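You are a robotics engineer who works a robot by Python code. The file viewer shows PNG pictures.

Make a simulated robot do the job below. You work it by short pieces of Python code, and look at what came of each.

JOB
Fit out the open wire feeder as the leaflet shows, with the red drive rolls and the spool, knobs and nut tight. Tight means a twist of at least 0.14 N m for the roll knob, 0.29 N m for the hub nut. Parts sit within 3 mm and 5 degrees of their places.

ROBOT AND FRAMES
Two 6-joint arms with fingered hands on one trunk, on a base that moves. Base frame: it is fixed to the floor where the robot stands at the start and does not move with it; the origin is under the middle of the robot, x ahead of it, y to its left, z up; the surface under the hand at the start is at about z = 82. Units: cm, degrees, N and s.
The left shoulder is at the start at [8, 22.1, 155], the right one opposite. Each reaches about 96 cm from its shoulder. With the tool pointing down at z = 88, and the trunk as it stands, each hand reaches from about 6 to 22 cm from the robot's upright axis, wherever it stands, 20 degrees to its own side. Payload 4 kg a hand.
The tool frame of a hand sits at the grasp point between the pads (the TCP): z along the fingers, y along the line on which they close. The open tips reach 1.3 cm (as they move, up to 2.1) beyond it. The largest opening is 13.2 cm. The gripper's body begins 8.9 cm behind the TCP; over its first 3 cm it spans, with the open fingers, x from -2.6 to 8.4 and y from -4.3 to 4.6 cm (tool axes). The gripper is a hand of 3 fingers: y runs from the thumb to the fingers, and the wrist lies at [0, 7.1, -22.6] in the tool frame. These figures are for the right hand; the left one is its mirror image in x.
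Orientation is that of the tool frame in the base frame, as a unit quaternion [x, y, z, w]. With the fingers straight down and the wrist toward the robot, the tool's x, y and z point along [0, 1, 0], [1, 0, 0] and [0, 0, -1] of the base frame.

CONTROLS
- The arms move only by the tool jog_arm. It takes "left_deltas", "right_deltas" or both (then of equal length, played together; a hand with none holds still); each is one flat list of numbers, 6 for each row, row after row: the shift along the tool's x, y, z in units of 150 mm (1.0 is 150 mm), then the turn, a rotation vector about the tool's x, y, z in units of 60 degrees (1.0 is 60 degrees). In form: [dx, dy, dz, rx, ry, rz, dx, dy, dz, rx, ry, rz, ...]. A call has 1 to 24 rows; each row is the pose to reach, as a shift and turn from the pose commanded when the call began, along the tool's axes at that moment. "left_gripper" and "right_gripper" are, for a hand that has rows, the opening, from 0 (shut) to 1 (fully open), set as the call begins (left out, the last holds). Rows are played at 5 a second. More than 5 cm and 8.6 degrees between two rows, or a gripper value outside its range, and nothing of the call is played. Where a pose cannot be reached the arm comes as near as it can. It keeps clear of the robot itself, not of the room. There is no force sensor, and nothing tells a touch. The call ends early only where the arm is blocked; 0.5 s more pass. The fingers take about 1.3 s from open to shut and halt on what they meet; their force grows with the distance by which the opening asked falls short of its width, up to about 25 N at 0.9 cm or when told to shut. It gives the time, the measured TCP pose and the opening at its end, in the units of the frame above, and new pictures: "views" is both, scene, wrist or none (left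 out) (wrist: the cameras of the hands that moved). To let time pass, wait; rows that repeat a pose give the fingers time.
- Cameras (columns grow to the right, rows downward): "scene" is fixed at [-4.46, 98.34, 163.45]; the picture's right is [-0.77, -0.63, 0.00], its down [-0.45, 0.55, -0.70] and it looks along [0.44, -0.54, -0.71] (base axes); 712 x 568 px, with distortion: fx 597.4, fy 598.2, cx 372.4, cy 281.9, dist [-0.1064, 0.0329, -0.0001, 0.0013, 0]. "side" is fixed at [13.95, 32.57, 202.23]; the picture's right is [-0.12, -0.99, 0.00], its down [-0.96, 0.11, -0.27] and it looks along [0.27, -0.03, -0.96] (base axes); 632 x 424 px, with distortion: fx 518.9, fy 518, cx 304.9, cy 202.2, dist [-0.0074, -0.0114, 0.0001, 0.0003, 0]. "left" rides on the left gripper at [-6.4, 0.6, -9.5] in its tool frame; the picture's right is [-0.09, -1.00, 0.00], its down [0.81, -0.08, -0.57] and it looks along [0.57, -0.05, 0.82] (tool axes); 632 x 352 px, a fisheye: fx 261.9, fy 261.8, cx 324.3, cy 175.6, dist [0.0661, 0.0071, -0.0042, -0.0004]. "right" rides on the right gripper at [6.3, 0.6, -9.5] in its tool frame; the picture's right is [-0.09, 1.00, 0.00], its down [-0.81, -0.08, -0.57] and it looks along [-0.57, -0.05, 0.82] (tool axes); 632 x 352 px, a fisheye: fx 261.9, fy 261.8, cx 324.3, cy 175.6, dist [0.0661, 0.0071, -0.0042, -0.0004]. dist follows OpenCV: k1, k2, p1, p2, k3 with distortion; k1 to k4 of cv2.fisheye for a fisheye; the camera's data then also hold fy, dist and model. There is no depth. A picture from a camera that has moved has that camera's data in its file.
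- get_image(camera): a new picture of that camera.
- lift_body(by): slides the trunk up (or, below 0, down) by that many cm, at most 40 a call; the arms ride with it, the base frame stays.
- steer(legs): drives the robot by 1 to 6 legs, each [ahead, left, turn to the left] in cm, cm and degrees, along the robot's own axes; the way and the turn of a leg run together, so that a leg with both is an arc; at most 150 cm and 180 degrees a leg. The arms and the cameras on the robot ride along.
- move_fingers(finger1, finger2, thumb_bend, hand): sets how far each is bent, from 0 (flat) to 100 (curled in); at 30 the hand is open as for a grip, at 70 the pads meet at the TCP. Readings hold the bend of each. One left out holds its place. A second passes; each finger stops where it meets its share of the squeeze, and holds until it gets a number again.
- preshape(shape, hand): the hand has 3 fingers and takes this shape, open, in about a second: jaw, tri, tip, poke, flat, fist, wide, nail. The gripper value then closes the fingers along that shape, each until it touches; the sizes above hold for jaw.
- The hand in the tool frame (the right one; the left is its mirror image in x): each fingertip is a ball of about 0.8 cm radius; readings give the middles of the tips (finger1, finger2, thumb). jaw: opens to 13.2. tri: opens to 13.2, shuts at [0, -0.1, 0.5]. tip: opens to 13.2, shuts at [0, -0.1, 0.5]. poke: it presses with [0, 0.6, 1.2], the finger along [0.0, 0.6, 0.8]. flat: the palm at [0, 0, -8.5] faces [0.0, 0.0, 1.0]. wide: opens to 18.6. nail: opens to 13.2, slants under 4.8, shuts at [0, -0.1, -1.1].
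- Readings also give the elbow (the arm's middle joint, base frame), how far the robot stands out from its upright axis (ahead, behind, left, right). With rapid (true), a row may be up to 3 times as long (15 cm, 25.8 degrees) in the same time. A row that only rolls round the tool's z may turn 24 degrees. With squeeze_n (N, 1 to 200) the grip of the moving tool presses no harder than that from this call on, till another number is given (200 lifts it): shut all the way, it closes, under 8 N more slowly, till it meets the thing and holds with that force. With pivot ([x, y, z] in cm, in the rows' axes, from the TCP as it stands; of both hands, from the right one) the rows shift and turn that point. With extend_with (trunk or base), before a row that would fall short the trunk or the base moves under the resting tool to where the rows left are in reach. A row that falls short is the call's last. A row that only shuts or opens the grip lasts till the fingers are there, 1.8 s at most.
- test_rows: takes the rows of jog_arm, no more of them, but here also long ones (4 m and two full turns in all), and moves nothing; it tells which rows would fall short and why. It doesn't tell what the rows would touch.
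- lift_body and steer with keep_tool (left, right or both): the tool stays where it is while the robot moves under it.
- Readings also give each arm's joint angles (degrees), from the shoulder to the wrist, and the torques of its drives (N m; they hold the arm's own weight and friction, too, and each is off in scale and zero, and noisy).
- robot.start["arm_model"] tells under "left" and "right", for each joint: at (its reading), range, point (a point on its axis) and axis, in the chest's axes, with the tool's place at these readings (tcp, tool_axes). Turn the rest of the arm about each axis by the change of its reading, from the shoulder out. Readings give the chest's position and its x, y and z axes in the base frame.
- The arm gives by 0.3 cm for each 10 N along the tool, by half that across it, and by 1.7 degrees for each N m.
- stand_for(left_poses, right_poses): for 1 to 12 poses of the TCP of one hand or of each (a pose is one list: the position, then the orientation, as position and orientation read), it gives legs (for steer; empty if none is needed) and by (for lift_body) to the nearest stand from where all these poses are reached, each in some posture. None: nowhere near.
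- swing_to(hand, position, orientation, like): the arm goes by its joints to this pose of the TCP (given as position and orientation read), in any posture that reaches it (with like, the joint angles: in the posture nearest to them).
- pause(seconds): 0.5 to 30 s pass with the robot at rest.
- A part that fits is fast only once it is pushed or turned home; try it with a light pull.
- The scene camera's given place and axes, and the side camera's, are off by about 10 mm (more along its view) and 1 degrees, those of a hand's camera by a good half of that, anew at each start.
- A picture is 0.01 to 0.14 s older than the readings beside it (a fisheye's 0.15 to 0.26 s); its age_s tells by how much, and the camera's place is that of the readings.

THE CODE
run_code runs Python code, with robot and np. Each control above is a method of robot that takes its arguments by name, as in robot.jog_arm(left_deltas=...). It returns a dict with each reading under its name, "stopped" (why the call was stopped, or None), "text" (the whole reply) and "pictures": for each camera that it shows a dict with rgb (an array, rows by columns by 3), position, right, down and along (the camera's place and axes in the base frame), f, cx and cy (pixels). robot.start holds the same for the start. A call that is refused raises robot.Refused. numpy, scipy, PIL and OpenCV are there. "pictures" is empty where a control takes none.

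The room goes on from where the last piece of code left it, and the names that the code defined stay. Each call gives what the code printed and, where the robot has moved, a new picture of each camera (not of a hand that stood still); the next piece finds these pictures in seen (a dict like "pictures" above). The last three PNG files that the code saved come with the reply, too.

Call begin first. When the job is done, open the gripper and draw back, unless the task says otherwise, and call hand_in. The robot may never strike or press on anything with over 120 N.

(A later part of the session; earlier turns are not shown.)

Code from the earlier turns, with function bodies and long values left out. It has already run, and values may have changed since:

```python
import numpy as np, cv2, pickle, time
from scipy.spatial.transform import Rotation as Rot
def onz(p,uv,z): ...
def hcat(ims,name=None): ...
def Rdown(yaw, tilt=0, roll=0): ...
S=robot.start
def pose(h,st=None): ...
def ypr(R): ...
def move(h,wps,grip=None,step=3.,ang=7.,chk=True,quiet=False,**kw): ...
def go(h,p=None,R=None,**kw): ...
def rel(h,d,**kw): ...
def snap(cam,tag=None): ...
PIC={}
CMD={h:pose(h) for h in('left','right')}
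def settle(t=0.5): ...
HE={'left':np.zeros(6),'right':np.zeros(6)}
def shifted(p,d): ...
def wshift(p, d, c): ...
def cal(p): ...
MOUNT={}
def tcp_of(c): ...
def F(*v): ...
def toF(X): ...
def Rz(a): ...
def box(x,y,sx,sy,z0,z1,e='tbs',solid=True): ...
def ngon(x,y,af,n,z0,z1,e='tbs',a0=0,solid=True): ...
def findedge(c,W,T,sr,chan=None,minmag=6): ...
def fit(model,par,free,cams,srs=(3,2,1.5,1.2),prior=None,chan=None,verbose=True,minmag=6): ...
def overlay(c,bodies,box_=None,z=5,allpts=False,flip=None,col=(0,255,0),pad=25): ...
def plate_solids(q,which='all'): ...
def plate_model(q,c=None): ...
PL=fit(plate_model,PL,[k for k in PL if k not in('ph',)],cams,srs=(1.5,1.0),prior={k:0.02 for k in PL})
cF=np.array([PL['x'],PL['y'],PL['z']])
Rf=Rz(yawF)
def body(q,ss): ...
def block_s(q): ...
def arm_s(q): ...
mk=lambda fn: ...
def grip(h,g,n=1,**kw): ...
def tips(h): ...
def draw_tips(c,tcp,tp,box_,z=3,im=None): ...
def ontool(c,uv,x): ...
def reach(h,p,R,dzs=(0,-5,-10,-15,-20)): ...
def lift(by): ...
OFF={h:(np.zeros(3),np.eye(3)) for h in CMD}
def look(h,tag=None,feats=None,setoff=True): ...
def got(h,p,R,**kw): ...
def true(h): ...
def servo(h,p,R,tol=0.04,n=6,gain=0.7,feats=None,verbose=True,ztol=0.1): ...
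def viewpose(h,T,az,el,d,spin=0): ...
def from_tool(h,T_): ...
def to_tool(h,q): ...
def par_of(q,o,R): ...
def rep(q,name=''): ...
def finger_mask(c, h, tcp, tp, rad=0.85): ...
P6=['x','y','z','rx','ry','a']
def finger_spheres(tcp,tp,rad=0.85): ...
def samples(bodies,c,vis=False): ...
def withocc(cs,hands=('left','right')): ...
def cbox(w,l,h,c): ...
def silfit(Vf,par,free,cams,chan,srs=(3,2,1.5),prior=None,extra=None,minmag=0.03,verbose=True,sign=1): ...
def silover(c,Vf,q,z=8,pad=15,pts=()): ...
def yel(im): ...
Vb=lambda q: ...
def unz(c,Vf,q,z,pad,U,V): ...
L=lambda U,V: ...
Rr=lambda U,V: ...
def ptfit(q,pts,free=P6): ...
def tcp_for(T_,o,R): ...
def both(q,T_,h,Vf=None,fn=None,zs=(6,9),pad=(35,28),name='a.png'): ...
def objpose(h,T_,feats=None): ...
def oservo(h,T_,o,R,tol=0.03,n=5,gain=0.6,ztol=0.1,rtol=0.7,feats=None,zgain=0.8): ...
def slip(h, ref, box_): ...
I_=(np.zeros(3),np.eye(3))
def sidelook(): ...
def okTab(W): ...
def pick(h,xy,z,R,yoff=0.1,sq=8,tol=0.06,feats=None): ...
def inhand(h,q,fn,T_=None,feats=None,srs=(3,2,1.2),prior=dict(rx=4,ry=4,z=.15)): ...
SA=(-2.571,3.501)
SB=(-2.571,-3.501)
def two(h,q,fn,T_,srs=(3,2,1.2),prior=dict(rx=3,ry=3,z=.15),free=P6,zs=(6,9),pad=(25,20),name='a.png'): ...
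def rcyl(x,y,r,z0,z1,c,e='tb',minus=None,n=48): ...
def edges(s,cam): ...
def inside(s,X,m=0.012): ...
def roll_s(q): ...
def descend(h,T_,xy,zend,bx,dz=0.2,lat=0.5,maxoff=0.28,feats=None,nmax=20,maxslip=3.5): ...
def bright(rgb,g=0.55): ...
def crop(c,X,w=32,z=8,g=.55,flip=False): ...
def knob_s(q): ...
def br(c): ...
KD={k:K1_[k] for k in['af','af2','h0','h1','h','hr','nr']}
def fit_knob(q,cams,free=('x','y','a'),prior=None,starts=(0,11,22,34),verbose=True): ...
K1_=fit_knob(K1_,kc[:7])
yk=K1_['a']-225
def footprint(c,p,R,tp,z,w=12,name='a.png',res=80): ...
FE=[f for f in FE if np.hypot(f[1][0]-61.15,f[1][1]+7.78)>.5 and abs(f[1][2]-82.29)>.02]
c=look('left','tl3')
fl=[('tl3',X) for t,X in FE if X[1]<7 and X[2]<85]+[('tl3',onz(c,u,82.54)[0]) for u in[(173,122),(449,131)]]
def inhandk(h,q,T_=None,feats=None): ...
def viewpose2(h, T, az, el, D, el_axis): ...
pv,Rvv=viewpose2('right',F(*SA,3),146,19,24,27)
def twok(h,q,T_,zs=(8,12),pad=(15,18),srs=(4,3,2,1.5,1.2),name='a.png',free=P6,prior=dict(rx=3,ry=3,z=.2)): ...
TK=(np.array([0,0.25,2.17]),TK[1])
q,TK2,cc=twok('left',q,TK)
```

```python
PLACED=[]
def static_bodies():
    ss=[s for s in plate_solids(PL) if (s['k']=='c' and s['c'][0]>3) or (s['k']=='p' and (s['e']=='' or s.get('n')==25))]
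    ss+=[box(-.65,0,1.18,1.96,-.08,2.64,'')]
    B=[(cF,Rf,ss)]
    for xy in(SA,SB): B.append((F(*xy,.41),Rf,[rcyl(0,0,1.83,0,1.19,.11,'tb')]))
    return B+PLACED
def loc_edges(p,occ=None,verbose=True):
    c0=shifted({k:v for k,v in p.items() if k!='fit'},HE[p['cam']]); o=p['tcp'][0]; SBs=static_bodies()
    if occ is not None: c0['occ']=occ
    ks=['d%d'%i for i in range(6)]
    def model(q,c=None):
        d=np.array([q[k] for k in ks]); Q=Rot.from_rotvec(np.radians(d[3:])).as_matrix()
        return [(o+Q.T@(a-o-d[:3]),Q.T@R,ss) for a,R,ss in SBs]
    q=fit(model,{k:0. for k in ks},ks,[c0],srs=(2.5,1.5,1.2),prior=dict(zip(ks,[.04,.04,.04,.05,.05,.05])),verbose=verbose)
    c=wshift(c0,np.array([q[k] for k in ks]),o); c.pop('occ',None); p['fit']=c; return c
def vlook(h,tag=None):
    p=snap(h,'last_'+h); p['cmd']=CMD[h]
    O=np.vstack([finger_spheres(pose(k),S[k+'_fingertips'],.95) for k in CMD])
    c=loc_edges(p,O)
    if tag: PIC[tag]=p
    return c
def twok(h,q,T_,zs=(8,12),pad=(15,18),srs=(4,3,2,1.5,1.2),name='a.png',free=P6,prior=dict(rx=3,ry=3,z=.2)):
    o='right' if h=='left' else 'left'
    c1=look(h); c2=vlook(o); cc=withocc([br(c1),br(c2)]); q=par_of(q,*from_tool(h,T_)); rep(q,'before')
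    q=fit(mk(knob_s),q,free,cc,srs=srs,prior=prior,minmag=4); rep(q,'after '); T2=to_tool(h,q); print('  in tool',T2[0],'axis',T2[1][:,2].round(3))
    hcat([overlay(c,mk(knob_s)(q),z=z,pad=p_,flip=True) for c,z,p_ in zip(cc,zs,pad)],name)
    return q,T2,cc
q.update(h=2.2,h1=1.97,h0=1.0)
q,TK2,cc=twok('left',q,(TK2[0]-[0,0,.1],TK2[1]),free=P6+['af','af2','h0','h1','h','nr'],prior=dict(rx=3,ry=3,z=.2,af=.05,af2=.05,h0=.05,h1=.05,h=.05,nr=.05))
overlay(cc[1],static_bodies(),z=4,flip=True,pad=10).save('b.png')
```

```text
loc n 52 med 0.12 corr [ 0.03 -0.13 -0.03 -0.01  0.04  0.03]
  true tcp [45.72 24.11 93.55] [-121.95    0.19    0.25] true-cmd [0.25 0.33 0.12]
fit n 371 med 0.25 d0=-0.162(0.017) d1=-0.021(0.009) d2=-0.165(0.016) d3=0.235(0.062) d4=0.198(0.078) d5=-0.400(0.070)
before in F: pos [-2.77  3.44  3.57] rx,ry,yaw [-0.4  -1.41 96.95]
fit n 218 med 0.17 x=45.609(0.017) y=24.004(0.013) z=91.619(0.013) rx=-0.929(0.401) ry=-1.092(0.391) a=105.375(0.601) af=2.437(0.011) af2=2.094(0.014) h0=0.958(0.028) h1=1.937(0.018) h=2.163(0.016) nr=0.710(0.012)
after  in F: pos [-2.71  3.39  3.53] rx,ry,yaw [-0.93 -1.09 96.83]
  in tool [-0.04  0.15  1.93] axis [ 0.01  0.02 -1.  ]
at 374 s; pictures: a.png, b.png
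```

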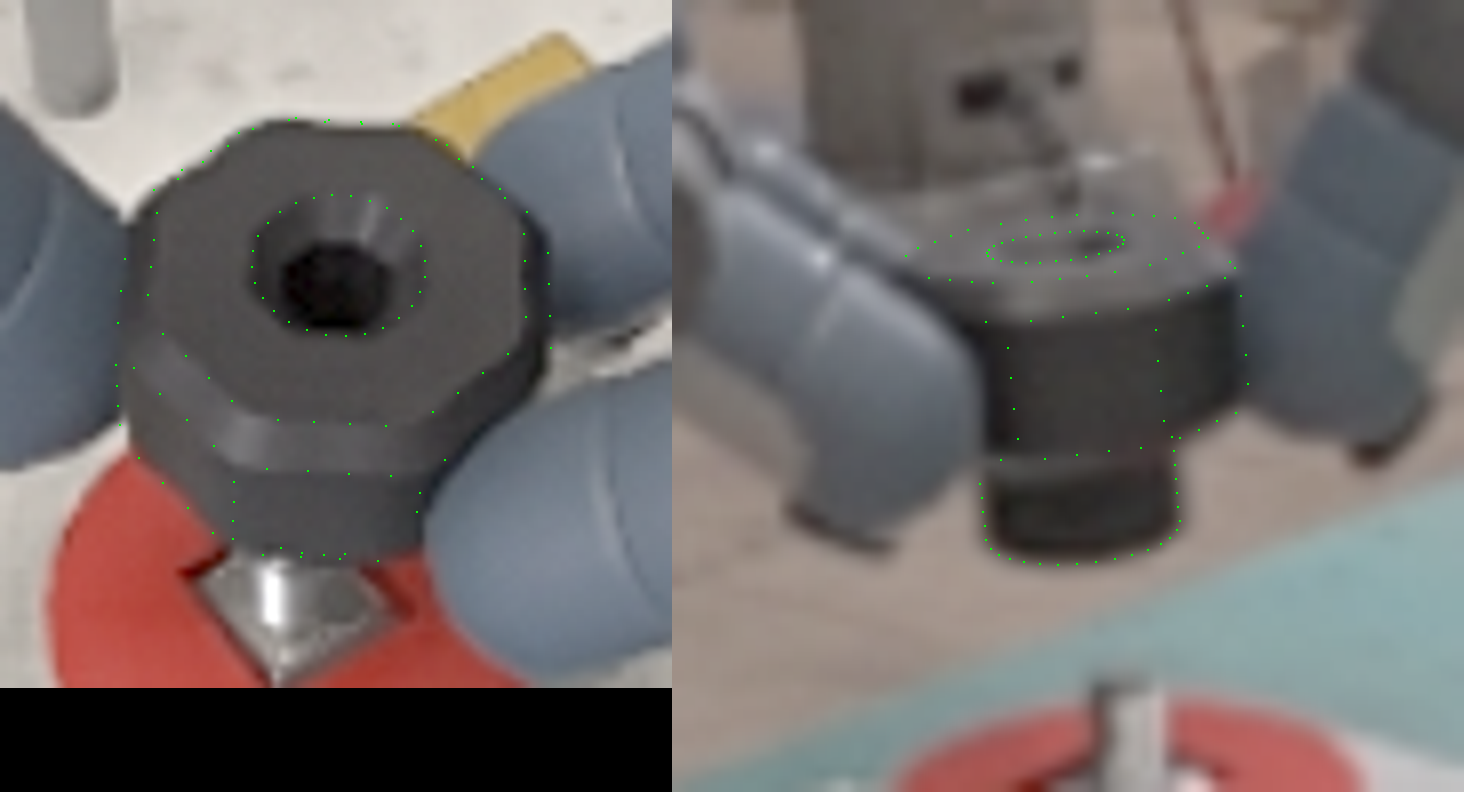

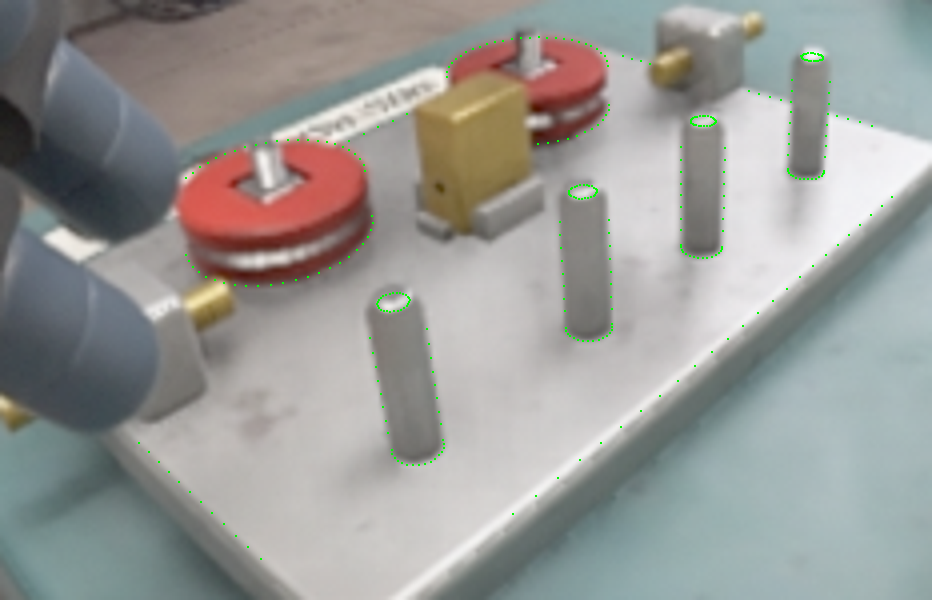

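```python
KD={k:q[k] for k in KD}; KD.update(h=2.18,h1=1.95,h0=.98); q.update(KD)
TK=(np.array([-0.02,0.17,1.96]),TK2[1])
def kR(T_,psi):
    # upright part orientation for which the hand's yaw is psi
    R=Rdown(psi)@T_[1]; return Rz(np.degrees(np.arctan2(R[1,0],R[0,0])))
pz,Rt=tcp_for(TK,F(*SA,3.1),kR(TK,-75)); reach('left',pz,Rt,(0,)); got('left',pz,Rt,ang=6); settle()
oservo('left',TK,F(*SA,2.55),kR(TK,-75),tol=.04,n=5,ztol=.1)
q,TK2,cc=twok('left',q,TK,srs=(2,1.5,1.2),pad=(15,25))
```

```text
left [45.7 24.3 93.1] -75.0 0:[-6, 2, 99, -39, -112, -81]
left t376.5 p [45.46 24.16 93.08] ypr [-75.05  -0.91  -0.12] w 1.85 | meas-cmd [0.03 0.15 0.05] [-0.09  0.28  0.03] q [-6.6, 1.8, 0.0, 100.2, -39.6, -112.8, -80.8]
  os 0 err(F) [ 0.16  0.11 -0.53] [-0.27 -0.54  0.14]
  os 1 err(F) [ 0.09  0.   -0.18] [-0.25 -0.53  0.15]
  os 2 err(F) [ 0.05 -0.01 -0.02] [-0.28 -0.61  0.14]
  os 3 err(F) [ 0.02 -0.02  0.05] [-0.25 -0.53  0.14]
loc n 37 med 0.12 corr [-0.   -0.01  0.04 -0.06  0.12  0.04]
  true tcp [45.67 24.35 92.54] [-75.13  -0.93  -0.07] true-cmd [0.08 0.25 0.1 ]
fit n 369 med 0.23 d0=-0.157(0.017) d1=-0.022(0.009) d2=-0.186(0.016) d3=0.239(0.064) d4=0.308(0.080) d5=-0.423(0.071)
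before in F: pos [-2.6   3.52  2.5 ] rx,ry,yaw [  0.11  -0.57 143.63]
fit n 146 med 0.27 x=45.680(0.017) y=24.137(0.020) z=90.588(0.012) rx=0.298(0.491) ry=-0.356(0.504) a=151.727(0.769)
after  in F: pos [-2.62  3.51  2.5 ] rx,ry,yaw [  0.3   -0.36 143.19]
  in tool [-0.04  0.17  1.96] axis [ 0.01  0.02 -1.  ]
at 380 s; pictures: scene, left, side, a.png
```

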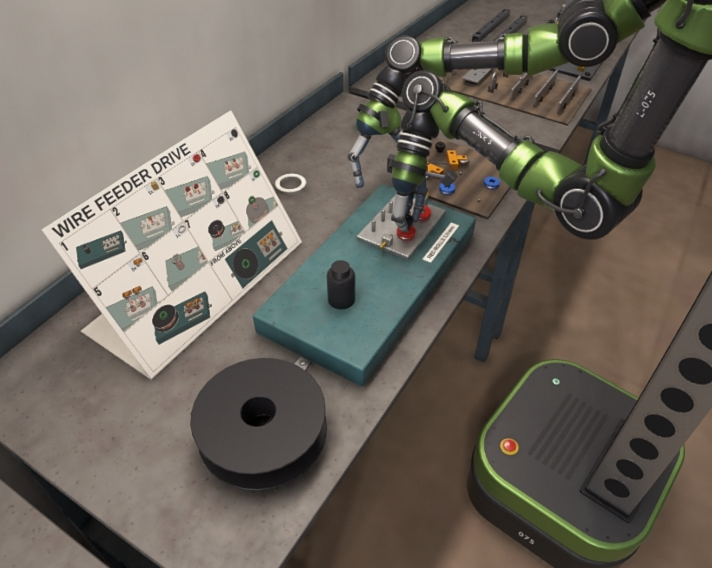

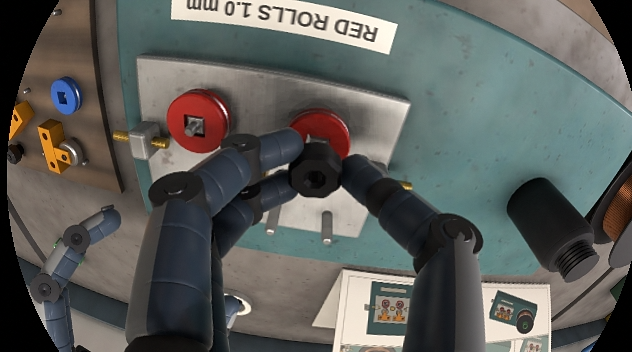

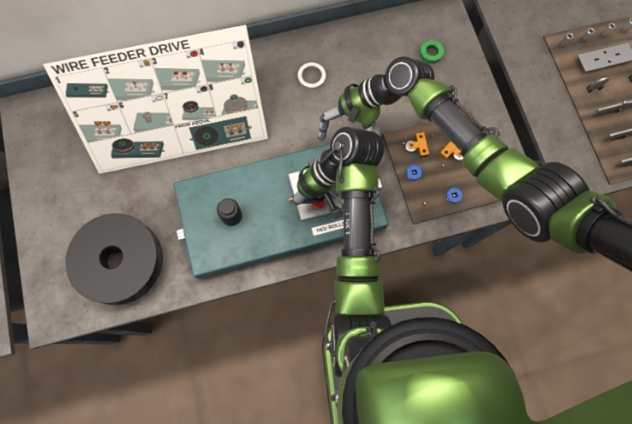

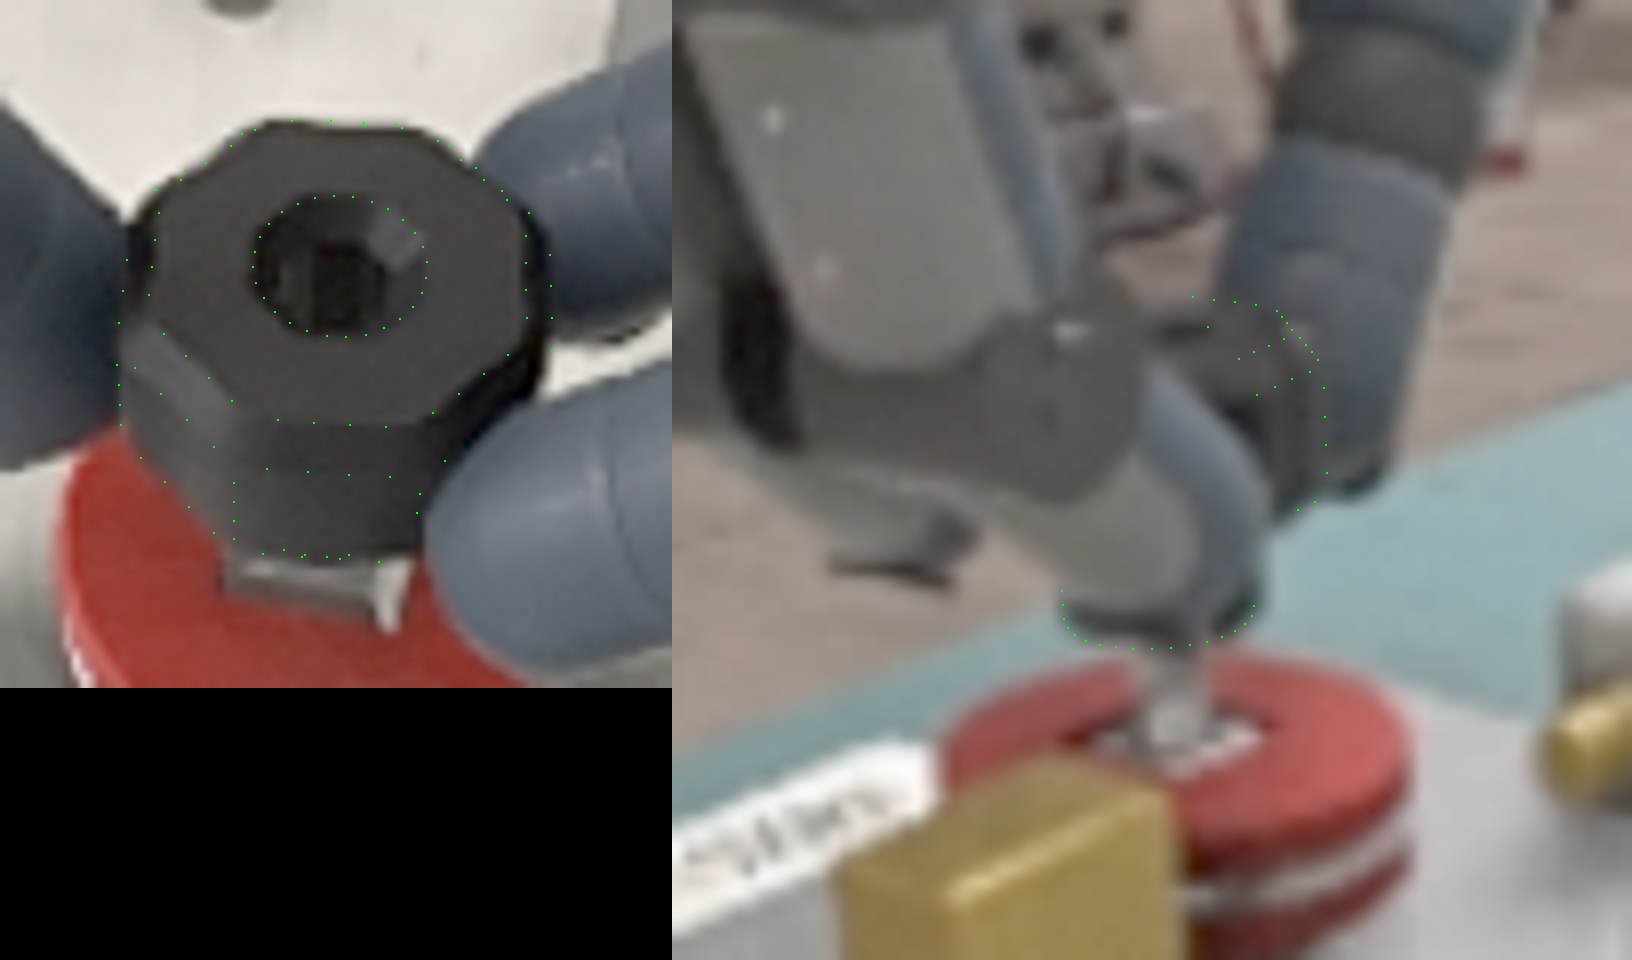

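```python
bk=(301,166,327,190)
descend('left',TK,SA,1.7,bk,dz=.12,maxoff=.2,maxslip=2.5)
q,TK2,cc=twok('left',q,TK,srs=(2,1.5,1.2),pad=(15,25))
```

```text
z [0.01 0.02 2.41] give 0.04 slip (-0.25, -1.0, 0.94) tq 8.17 7.38
 z [-0.01 -0.1   2.33] give 0.08 slip (-0.25, -1.0, 0.91) tq 8.97 7.93
 z [-0.03 -0.01  2.14] give 0.01 slip (0.0, -0.25, 0.94) tq 9.13 7.4
 z [-0.02  0.06  2.08] give 0.06 slip (0.0, -0.25, 0.92) tq 7.7 7.76
 z [-0.01 -0.02  1.91] give 0.02 slip (0.75, 0.5, 0.95) tq 7.71 6.79
 z [ 0.01 -0.01  1.89] give 0.11 slip (1.0, 0.5, 0.95) tq 8.31 6.68
 z [ 0.02 -0.02  1.85] give 0.20 slip (1.0, 0.75, 0.93) tq 8.19 6.21
 z [ 0.03 -0.02  1.81] give 0.27 slip (1.0, 1.25, 0.94) tq 7.23 5.37
contact
loc n 34 med 0.13 corr [ 0.08  0.04  0.04 -0.08  0.02  0.03]
  true tcp [45.73 24.31 91.85] [-75.16  -0.92  -0.08] true-cmd [0.11 0.18 0.37]
fit n 362 med 0.22 d0=-0.189(0.017) d1=-0.014(0.009) d2=-0.202(0.014) d3=0.262(0.062) d4=0.281(0.084) d5=-0.461(0.067)
before in F: pos [-2.54  3.48  1.81] rx,ry,yaw [  0.11  -0.58 143.61]
fit n 153 med 0.23 x=45.777(0.018) y=24.140(0.021) z=89.983(0.012) rx=-0.024(0.506) ry=0.791(0.547) a=153.763(0.740)
after  in F: pos [-2.52  3.5   1.9 ] rx,ry,yaw [ -0.02   0.79 145.22]
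  in tool [0.01 0.15 1.87] axis [-0.01  0.01 -1.  ]
at 388 s; pictures: scene, left, side, a.png
```

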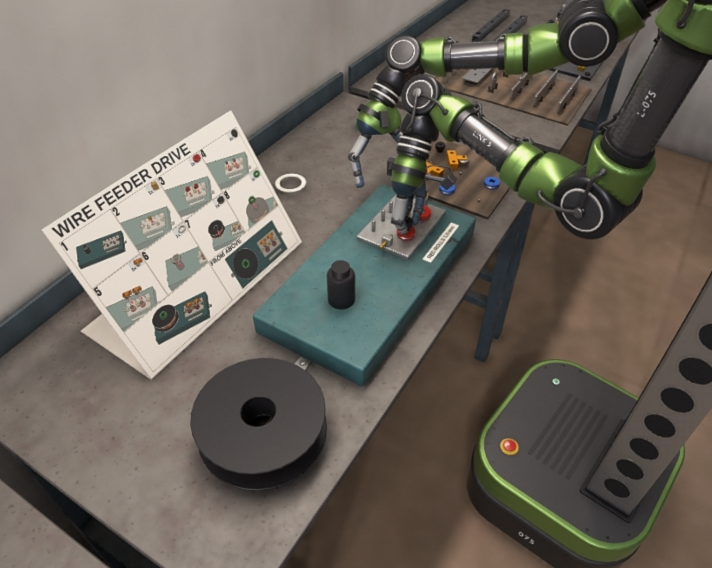

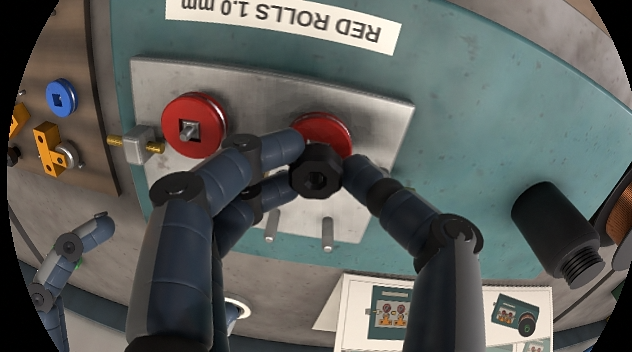

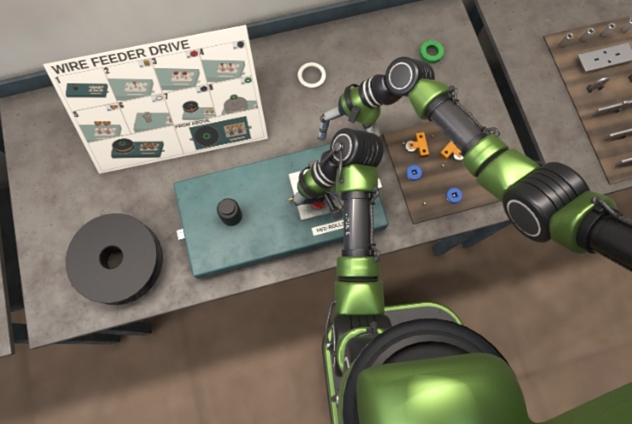

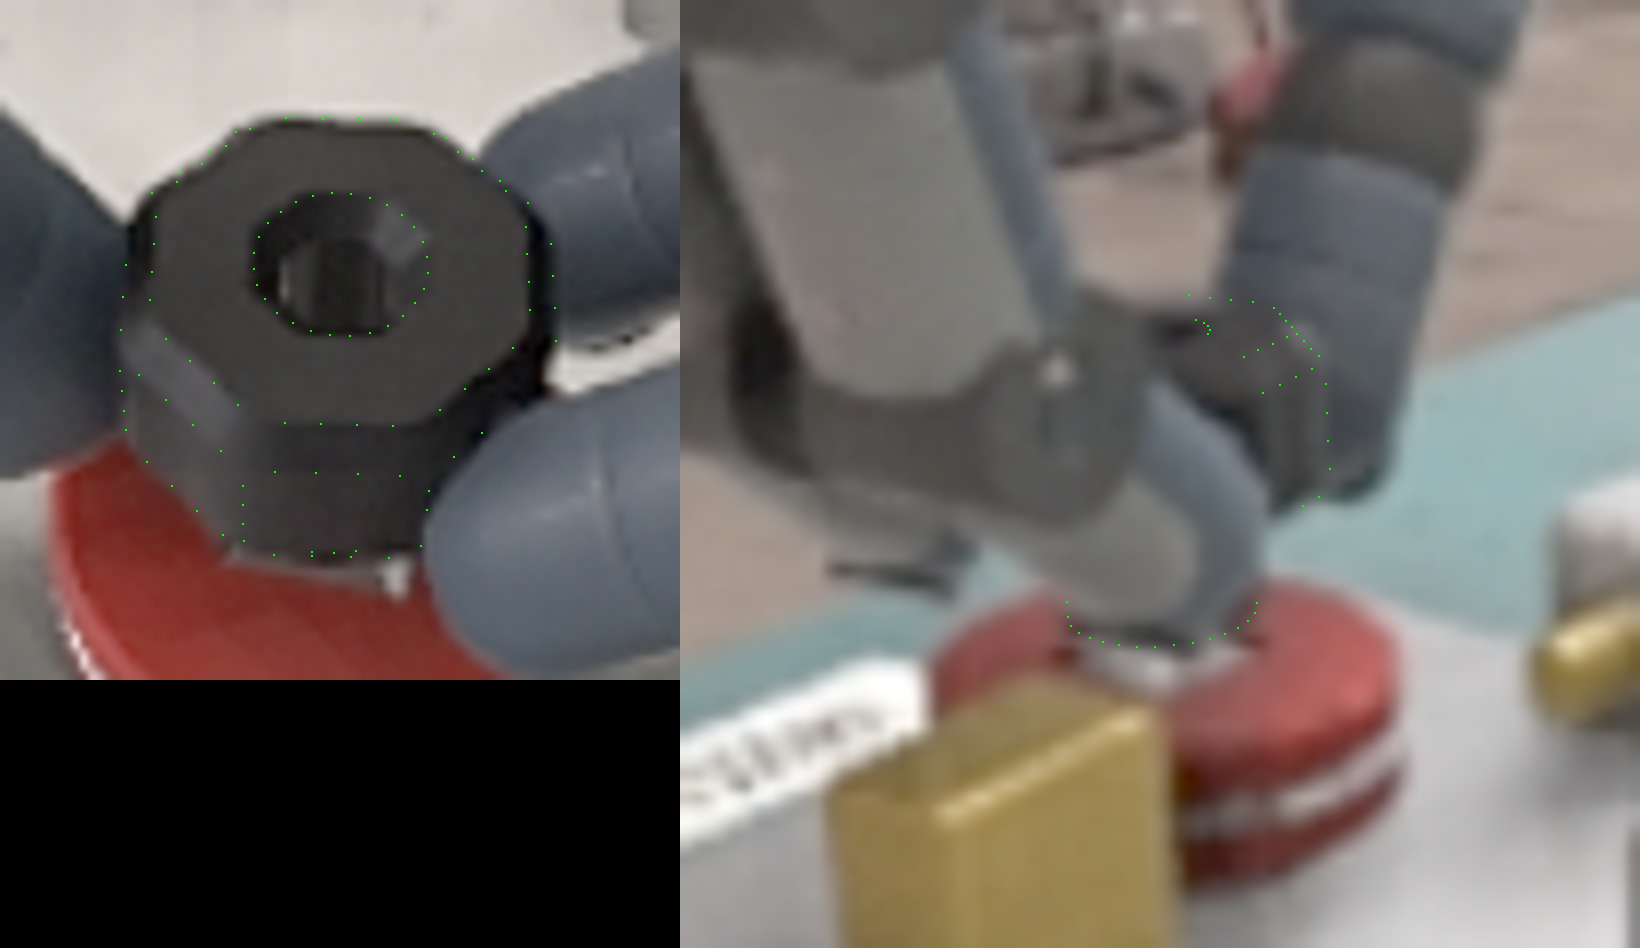

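```python
def turn(h,T_,deg,dz=0,dxy=(0,0),step=6,**kw):
    p0,R0=CMD[h]; piv=p0+R0@T_[0]; n=int(np.ceil(abs(deg)/step)); w=[]
    for i in range(1,n+1):
        Q=Rz(deg*i/n); w.append((piv+Q@(p0-piv)+np.array([dxy[0],dxy[1],dz])*i/n,Q@R0))
    return move(h,w,quiet=True,ang=8.4,**kw)
rel('left',[0,0,.08],quiet=True,chk=False); ref=PIC['last_left']
for i in range(3):
    a,b,c=objpose('left',TK); e=(F(*SA,0)-a)*.6
    turn('left',TK,-30,dz=-.01,dxy=e[:2]); settle()
    a,b,c=objpose('left',TK); print(toF(a)-[*SA,0],ypr(true('left')[1]),OFF['left'][0],slip('left',ref,bk),S['left_joint torques'])
q,TK2,cc=twok('left',q,TK,srs=(2,1.5,1.2),pad=(15,25))
```

```text
[ 0.01 -0.02  1.8 ] [-104.78   -0.99    0.03] [0.11 0.17 0.29] (0.25, 0.25, 0.88) [2.34, 5.32, -3.4, 6.26, -0.28, 0.4, -0.26]
[ 0.   -0.02  1.76] [-135.1    -0.84    0.27] [0.1  0.16 0.27] (0.0, 0.25, 0.6) [2.61, 4.4, -2.64, 6.36, -0.18, 0.39, -0.27]
[ 0.02 -0.02  1.76] [-165.13   -0.65    0.38] [0.11 0.16 0.28] (-7.75, -2.25, 0.5) [3.47, 4.15, -2.71, 6.64, -0.16, 0.65, -0.27]
loc n 18 med 0.17 corr [ 0.09 -0.    0.09 -0.03 -0.02 -0.  ]
  true tcp [45.93 24.16 91.81] [-165.13   -0.65    0.39] true-cmd [0.11 0.16 0.28]
fit n 358 med 0.23 d0=-0.203(0.016) d1=-0.010(0.008) d2=-0.201(0.015) d3=0.300(0.064) d4=0.175(0.084) d5=-0.483(0.066)
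before in F: pos [-2.55  3.49  1.76] rx,ry,yaw [-0.41 -0.42 53.64]
fit n 204 med 0.26 x=45.749(0.018) y=24.128(0.016) z=89.979(0.007) rx=0.045(0.471) ry=0.216(0.428) a=66.229(0.742)
after  in F: pos [-2.55  3.49  1.89] rx,ry,yaw [ 0.05  0.22 57.69]
  in tool [-0.03  0.17  1.83] axis [ 0.    0.01 -1.  ]
at 395 s; pictures: scene, left, side, a.png
```

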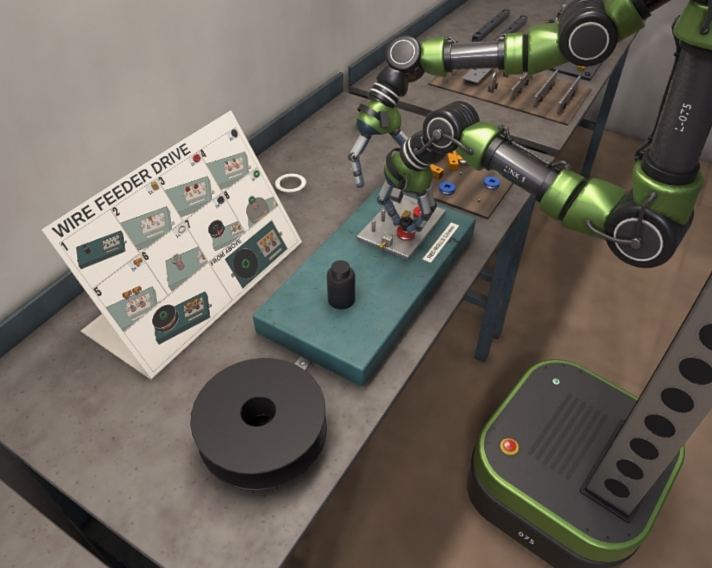

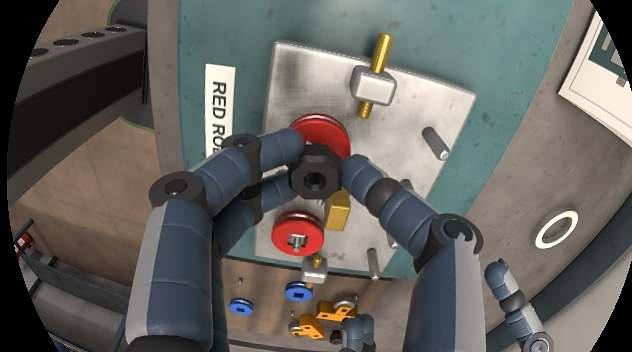

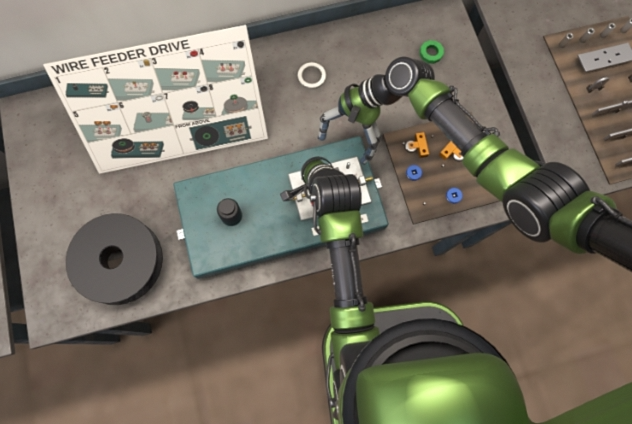

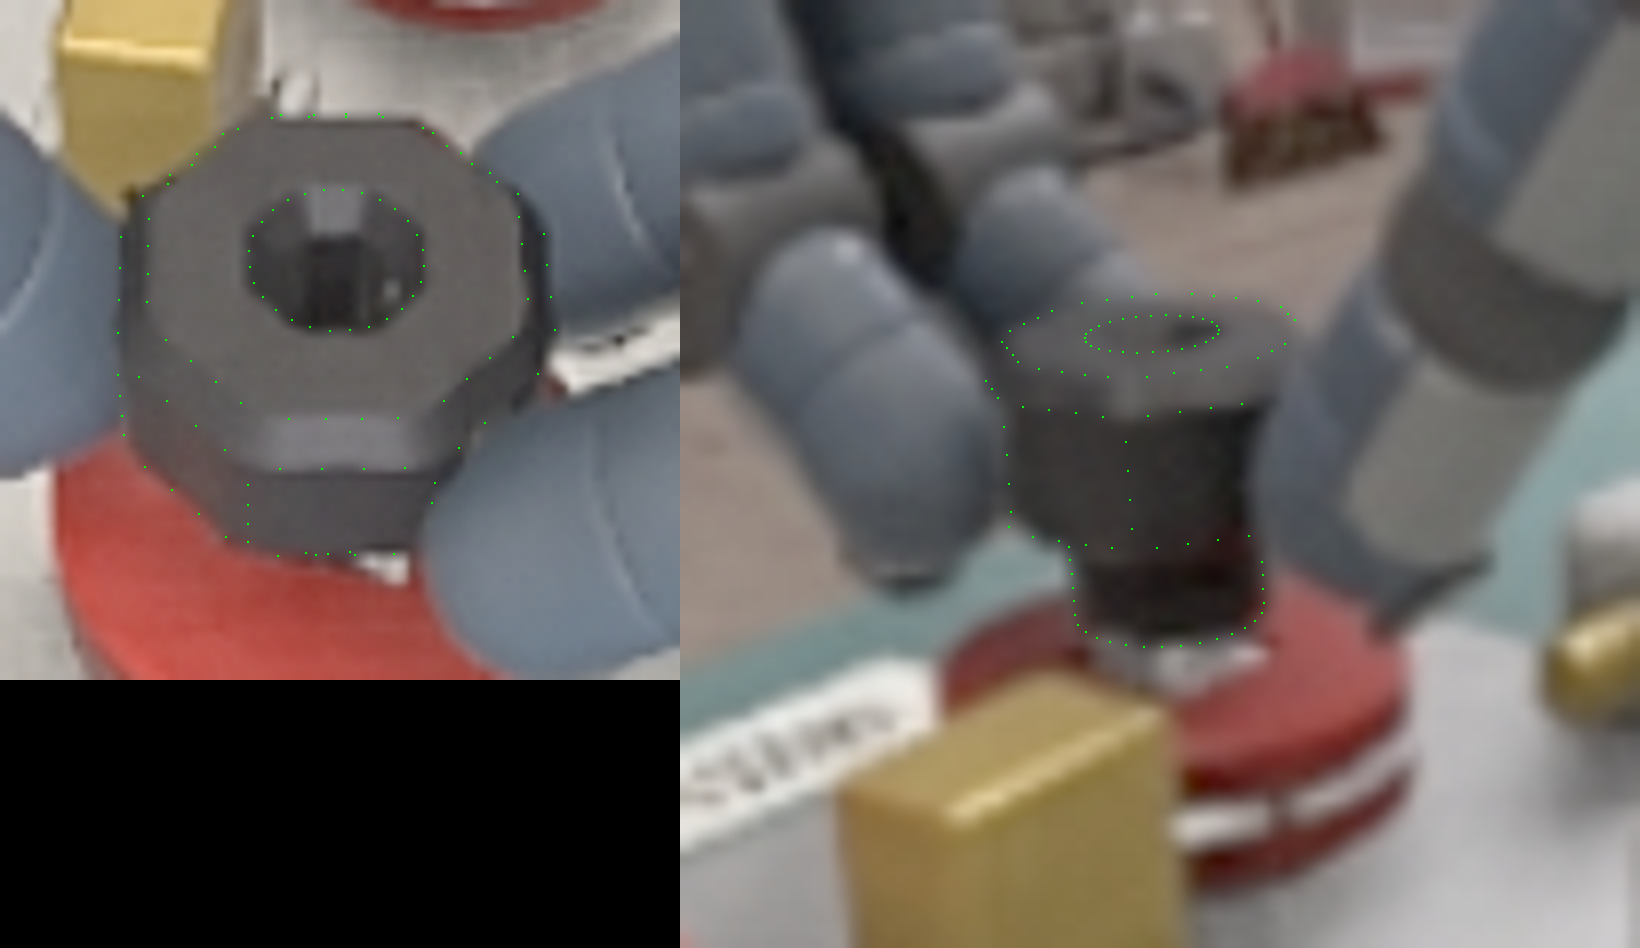

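```python
def kmeas(h,xy,a,z,starts=(0,)):
    # knob on its stud: fit yaw and height from both cameras
    a_,b_,c=objpose(h,I_); cams=[br(c)]
    o='right' if h=='left' else 'left'
    if VIEW is not None:
        p=snap(o); cams.append(br(dict(VIEW,rgb=p['rgb'])))
    O=finger_spheres(true(h),S[h+'_fingertips']); cams=[dict(k,occ=O) for k in cams]
    X=F(*xy,z); k=dict(KD,x=X[0],y=X[1],z=X[2],a=a,rx=0,ry=0)
    k=fit_knob(k,cams,('x','y','z','a'),prior=dict(x=.02,y=.02,z=.1),starts=starts,verbose=False)
    return k['a'],toF([k['x'],k['y'],k['z']])[2],k,cams
def lag(h):
    d=Rot.from_matrix(true(h)[1]@CMD[h][1].T).as_rotvec(); return np.degrees(d[2])
def regrip(h,xy,ka,kz,psi0,hgt=2.28,sq=10,op=0.215):
    psi=psi0+((ka-psi0+22.5)%45-22.5)   # thumb on a flat
    Tk=(np.array([0,0.17,hgt]),Rdown(psi).T@Rz(ka))
    if S[h+'_gripper_width']<2.3:
        rel(h,[0,0,.12],quiet=True,chk=False); grip(h,op,n=1)
    p,R=tcp_for(Tk,F(*xy,kz),Rz(ka)); p=p-[OFF[h][0][0],OFF[h][0][1],0.12]
    move(h,[(CMD[h][0]+[0,0,.5],CMD[h][1]),(p+[0,0,.3],R),(p,R)],quiet=True,ang=8.4); settle()
    for i in range(3):
        a,b,c=objpose(h,Tk); e=F(*xy,kz)-a
        if np.hypot(e[0],e[1])<.07 and abs(e[2])<.1: break
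        go(h,CMD[h][0]+.7*e,quiet=True,chk=False); settle()
    grip(h,0.0,n=2,squeeze_n=sq)
    return Tk,psi
LOG=[]
def stroke(h,xy,Tk,ka,kz,deg,parts=1,press=.08,quiet=False):
    rel(h,[0,0,-press],quiet=True,chk=False)
    for i in range(parts):
        a,b,c=objpose(h,Tk); e=(F(*xy,0)-a)*.5
        turn(h,Tk,-deg/parts,dxy=e[:2]); settle()
        a0=ka; ka,kz,k,cams=kmeas(h,xy,ka-deg/parts,kz,starts=(0,8))
        psi=ypr(true(h)[1])[0]; LOG.append((xy,psi,lag(h),ka,kz))
        print('psi %.1f lag %.2f knob a %.1f (d %.1f of %.1f) z %.2f w %.2f off'%(psi,lag(h),ka,a0-ka,deg/parts,kz,S[h+'_gripper_width']),OFF[h][0],'tq',S[h+'_joint torques'][4:])
    return ka,kz,k,cams
VIEW={k:v for k,v in cal('last_right').items() if k not in('occ','fit')}
ka,kz=q['a'],1.89
for n in range(2):
    Tk,psi=regrip('left',SA,ka,kz,-80); 
    ka,kz,k,cams=kmeas('left',SA,ka,kz); print('gripped psi %.1f a %.1f z %.2f'%(psi,ka,kz),S['left_gripper_width'])
    ka,kz,k,cams=stroke('left',SA,Tk,ka,kz,psi+165,parts=3)
hcat([overlay(c,mk(knob_s)(k),z=z,pad=p_,flip=True) for c,z,p_ in zip(cams,(8,12),(15,22))],'a.png')
```

```text
gripped psi -68.8 a 64.3 z 1.92 1.74
psi -100.9 lag -0.08 knob a 31.2 (d 33.1 of 32.1) z 1.90 w 1.84 off [0.19 0.21 0.08] tq [-0.64, 0.34, -0.31]
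psi -133.0 lag -0.07 knob a -1.8 (d 33.0 of 32.1) z 1.89 w 1.85 off [0.19 0.18 0.05] tq [-0.36, -0.17, -0.46]
psi -165.2 lag -0.19 knob a -31.1 (d 29.3 of 32.1) z 1.89 w 1.84 off [0.14 0.16 0.08] tq [-0.33, 0.01, -0.42]
gripped psi -76.1 a -31.3 z 1.91 1.76
psi -105.9 lag -0.21 knob a -58.1 (d 26.8 of 29.6) z 1.90 w 1.72 off [0.22 0.25 0.06] tq [-0.32, -0.14, -0.5]
psi -135.3 lag 0.04 knob a -87.9 (d 29.8 of 29.6) z 1.88 w 1.70 off [0.21 0.25 0.06] tq [-0.38, 0.03, -0.47]
psi -165.0 lag 0.03 knob a -115.4 (d 27.5 of 29.6) z 1.88 w 1.70 off [0.21 0.25 0.06] tq [-0.14, 0.16, -0.38]
at 423 s; pictures: scene, left, side, a.png
```

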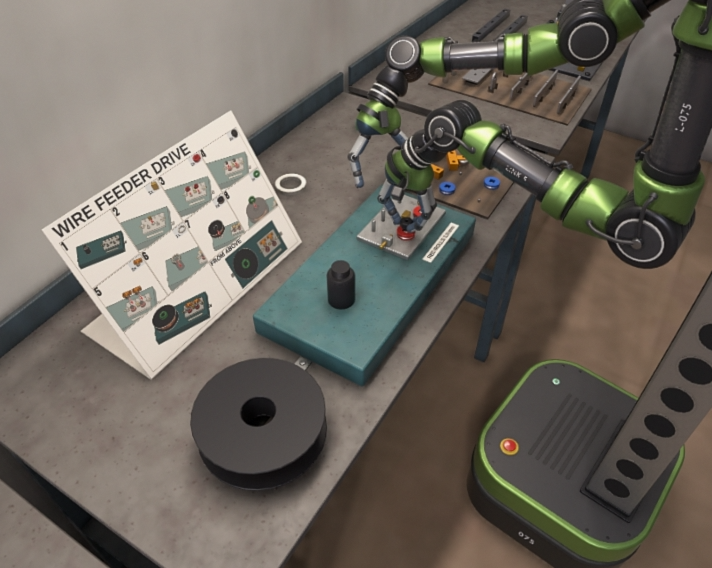

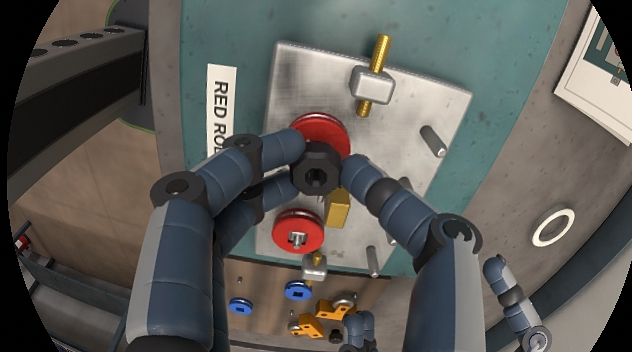

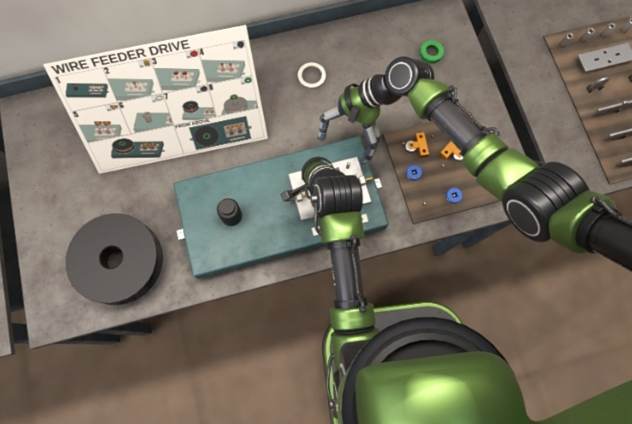

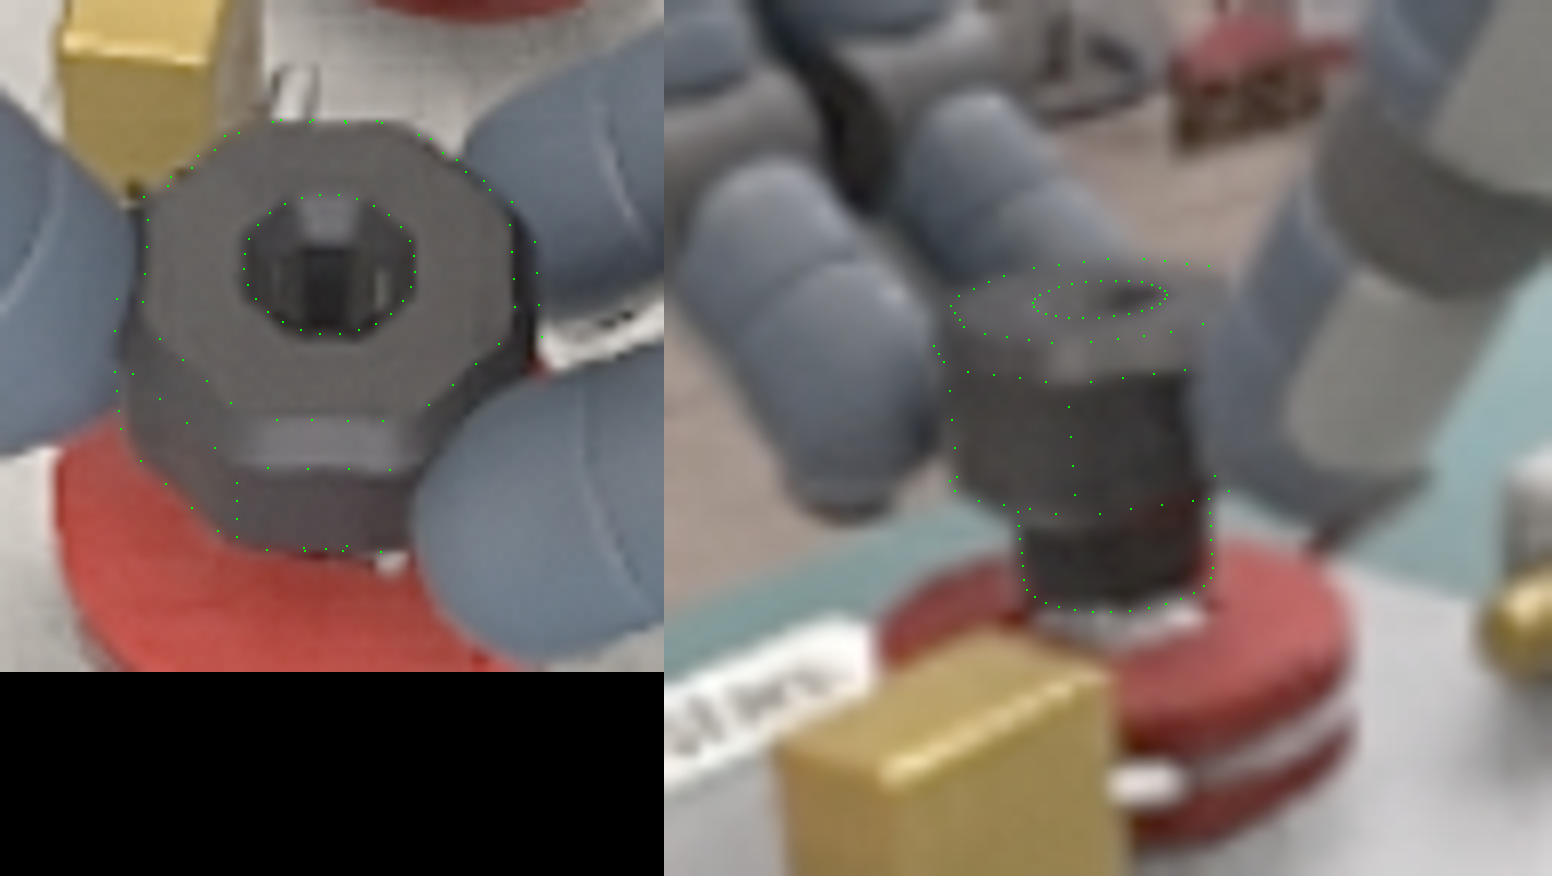

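```python
t0=time.time()
for n in range(4):
    Tk,psi=regrip('left',SA,ka,kz,-80,hgt=2.25)
    a_,z_=ka,kz
    ka,kz,k,cams=stroke('left',SA,Tk,ka,kz,psi+165,parts=2,press=.2)
    if abs((a_-ka)-(psi+165))>12: print('slipping'); break
print(time.time()-t0)
hcat([overlay(c,mk(knob_s)(k),z=z,pad=p_,flip=True) for c,z,p_ in zip(cams,(8,12),(15,22))],'a.png')
```

```text
psi -117.8 lag -0.13 knob a -163.5 (d 48.1 of 47.3) z 1.83 w 1.62 off [0.11 0.26 0.17] tq [-0.42, 1.21, -0.01]
psi -165.1 lag -0.14 knob a -210.0 (d 46.5 of 47.3) z 1.83 w 1.65 off [0.15 0.22 0.13] tq [0.54, 1.0, -0.03]
psi -119.9 lag 0.10 knob a -254.2 (d 44.3 of 45.0) z 1.83 w 1.65 off [0.08 0.25 0.13] tq [-0.23, -0.07, -0.41]
psi -165.0 lag 0.04 knob a -296.0 (d 41.7 of 45.0) z 1.82 w 1.65 off [0.11 0.23 0.14] tq [0.49, 0.55, -0.05]
psi -117.9 lag 0.04 knob a -342.0 (d 46.0 of 47.0) z 1.77 w 1.80 off [0.18 0.22 0.24] tq [0.03, 0.99, 0.05]
psi -165.0 lag 0.04 knob a -390.7 (d 48.7 of 47.0) z 1.77 w 1.81 off [0.13 0.18 0.22] tq [0.13, 0.27, -0.2]
psi -120.4 lag -0.09 knob a -433.6 (d 42.9 of 44.7) z 1.78 w 1.89 off [0.17 0.27 0.16] tq [-0.01, -0.05, -0.49]
psi -165.2 lag -0.16 knob a -475.6 (d 42.0 of 44.7) z 1.76 w 1.91 off [0.17 0.23 0.15] tq [-0.02, 0.11, -0.14]
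88.77314901351929
at 477 s; pictures: scene, side, a.png
```

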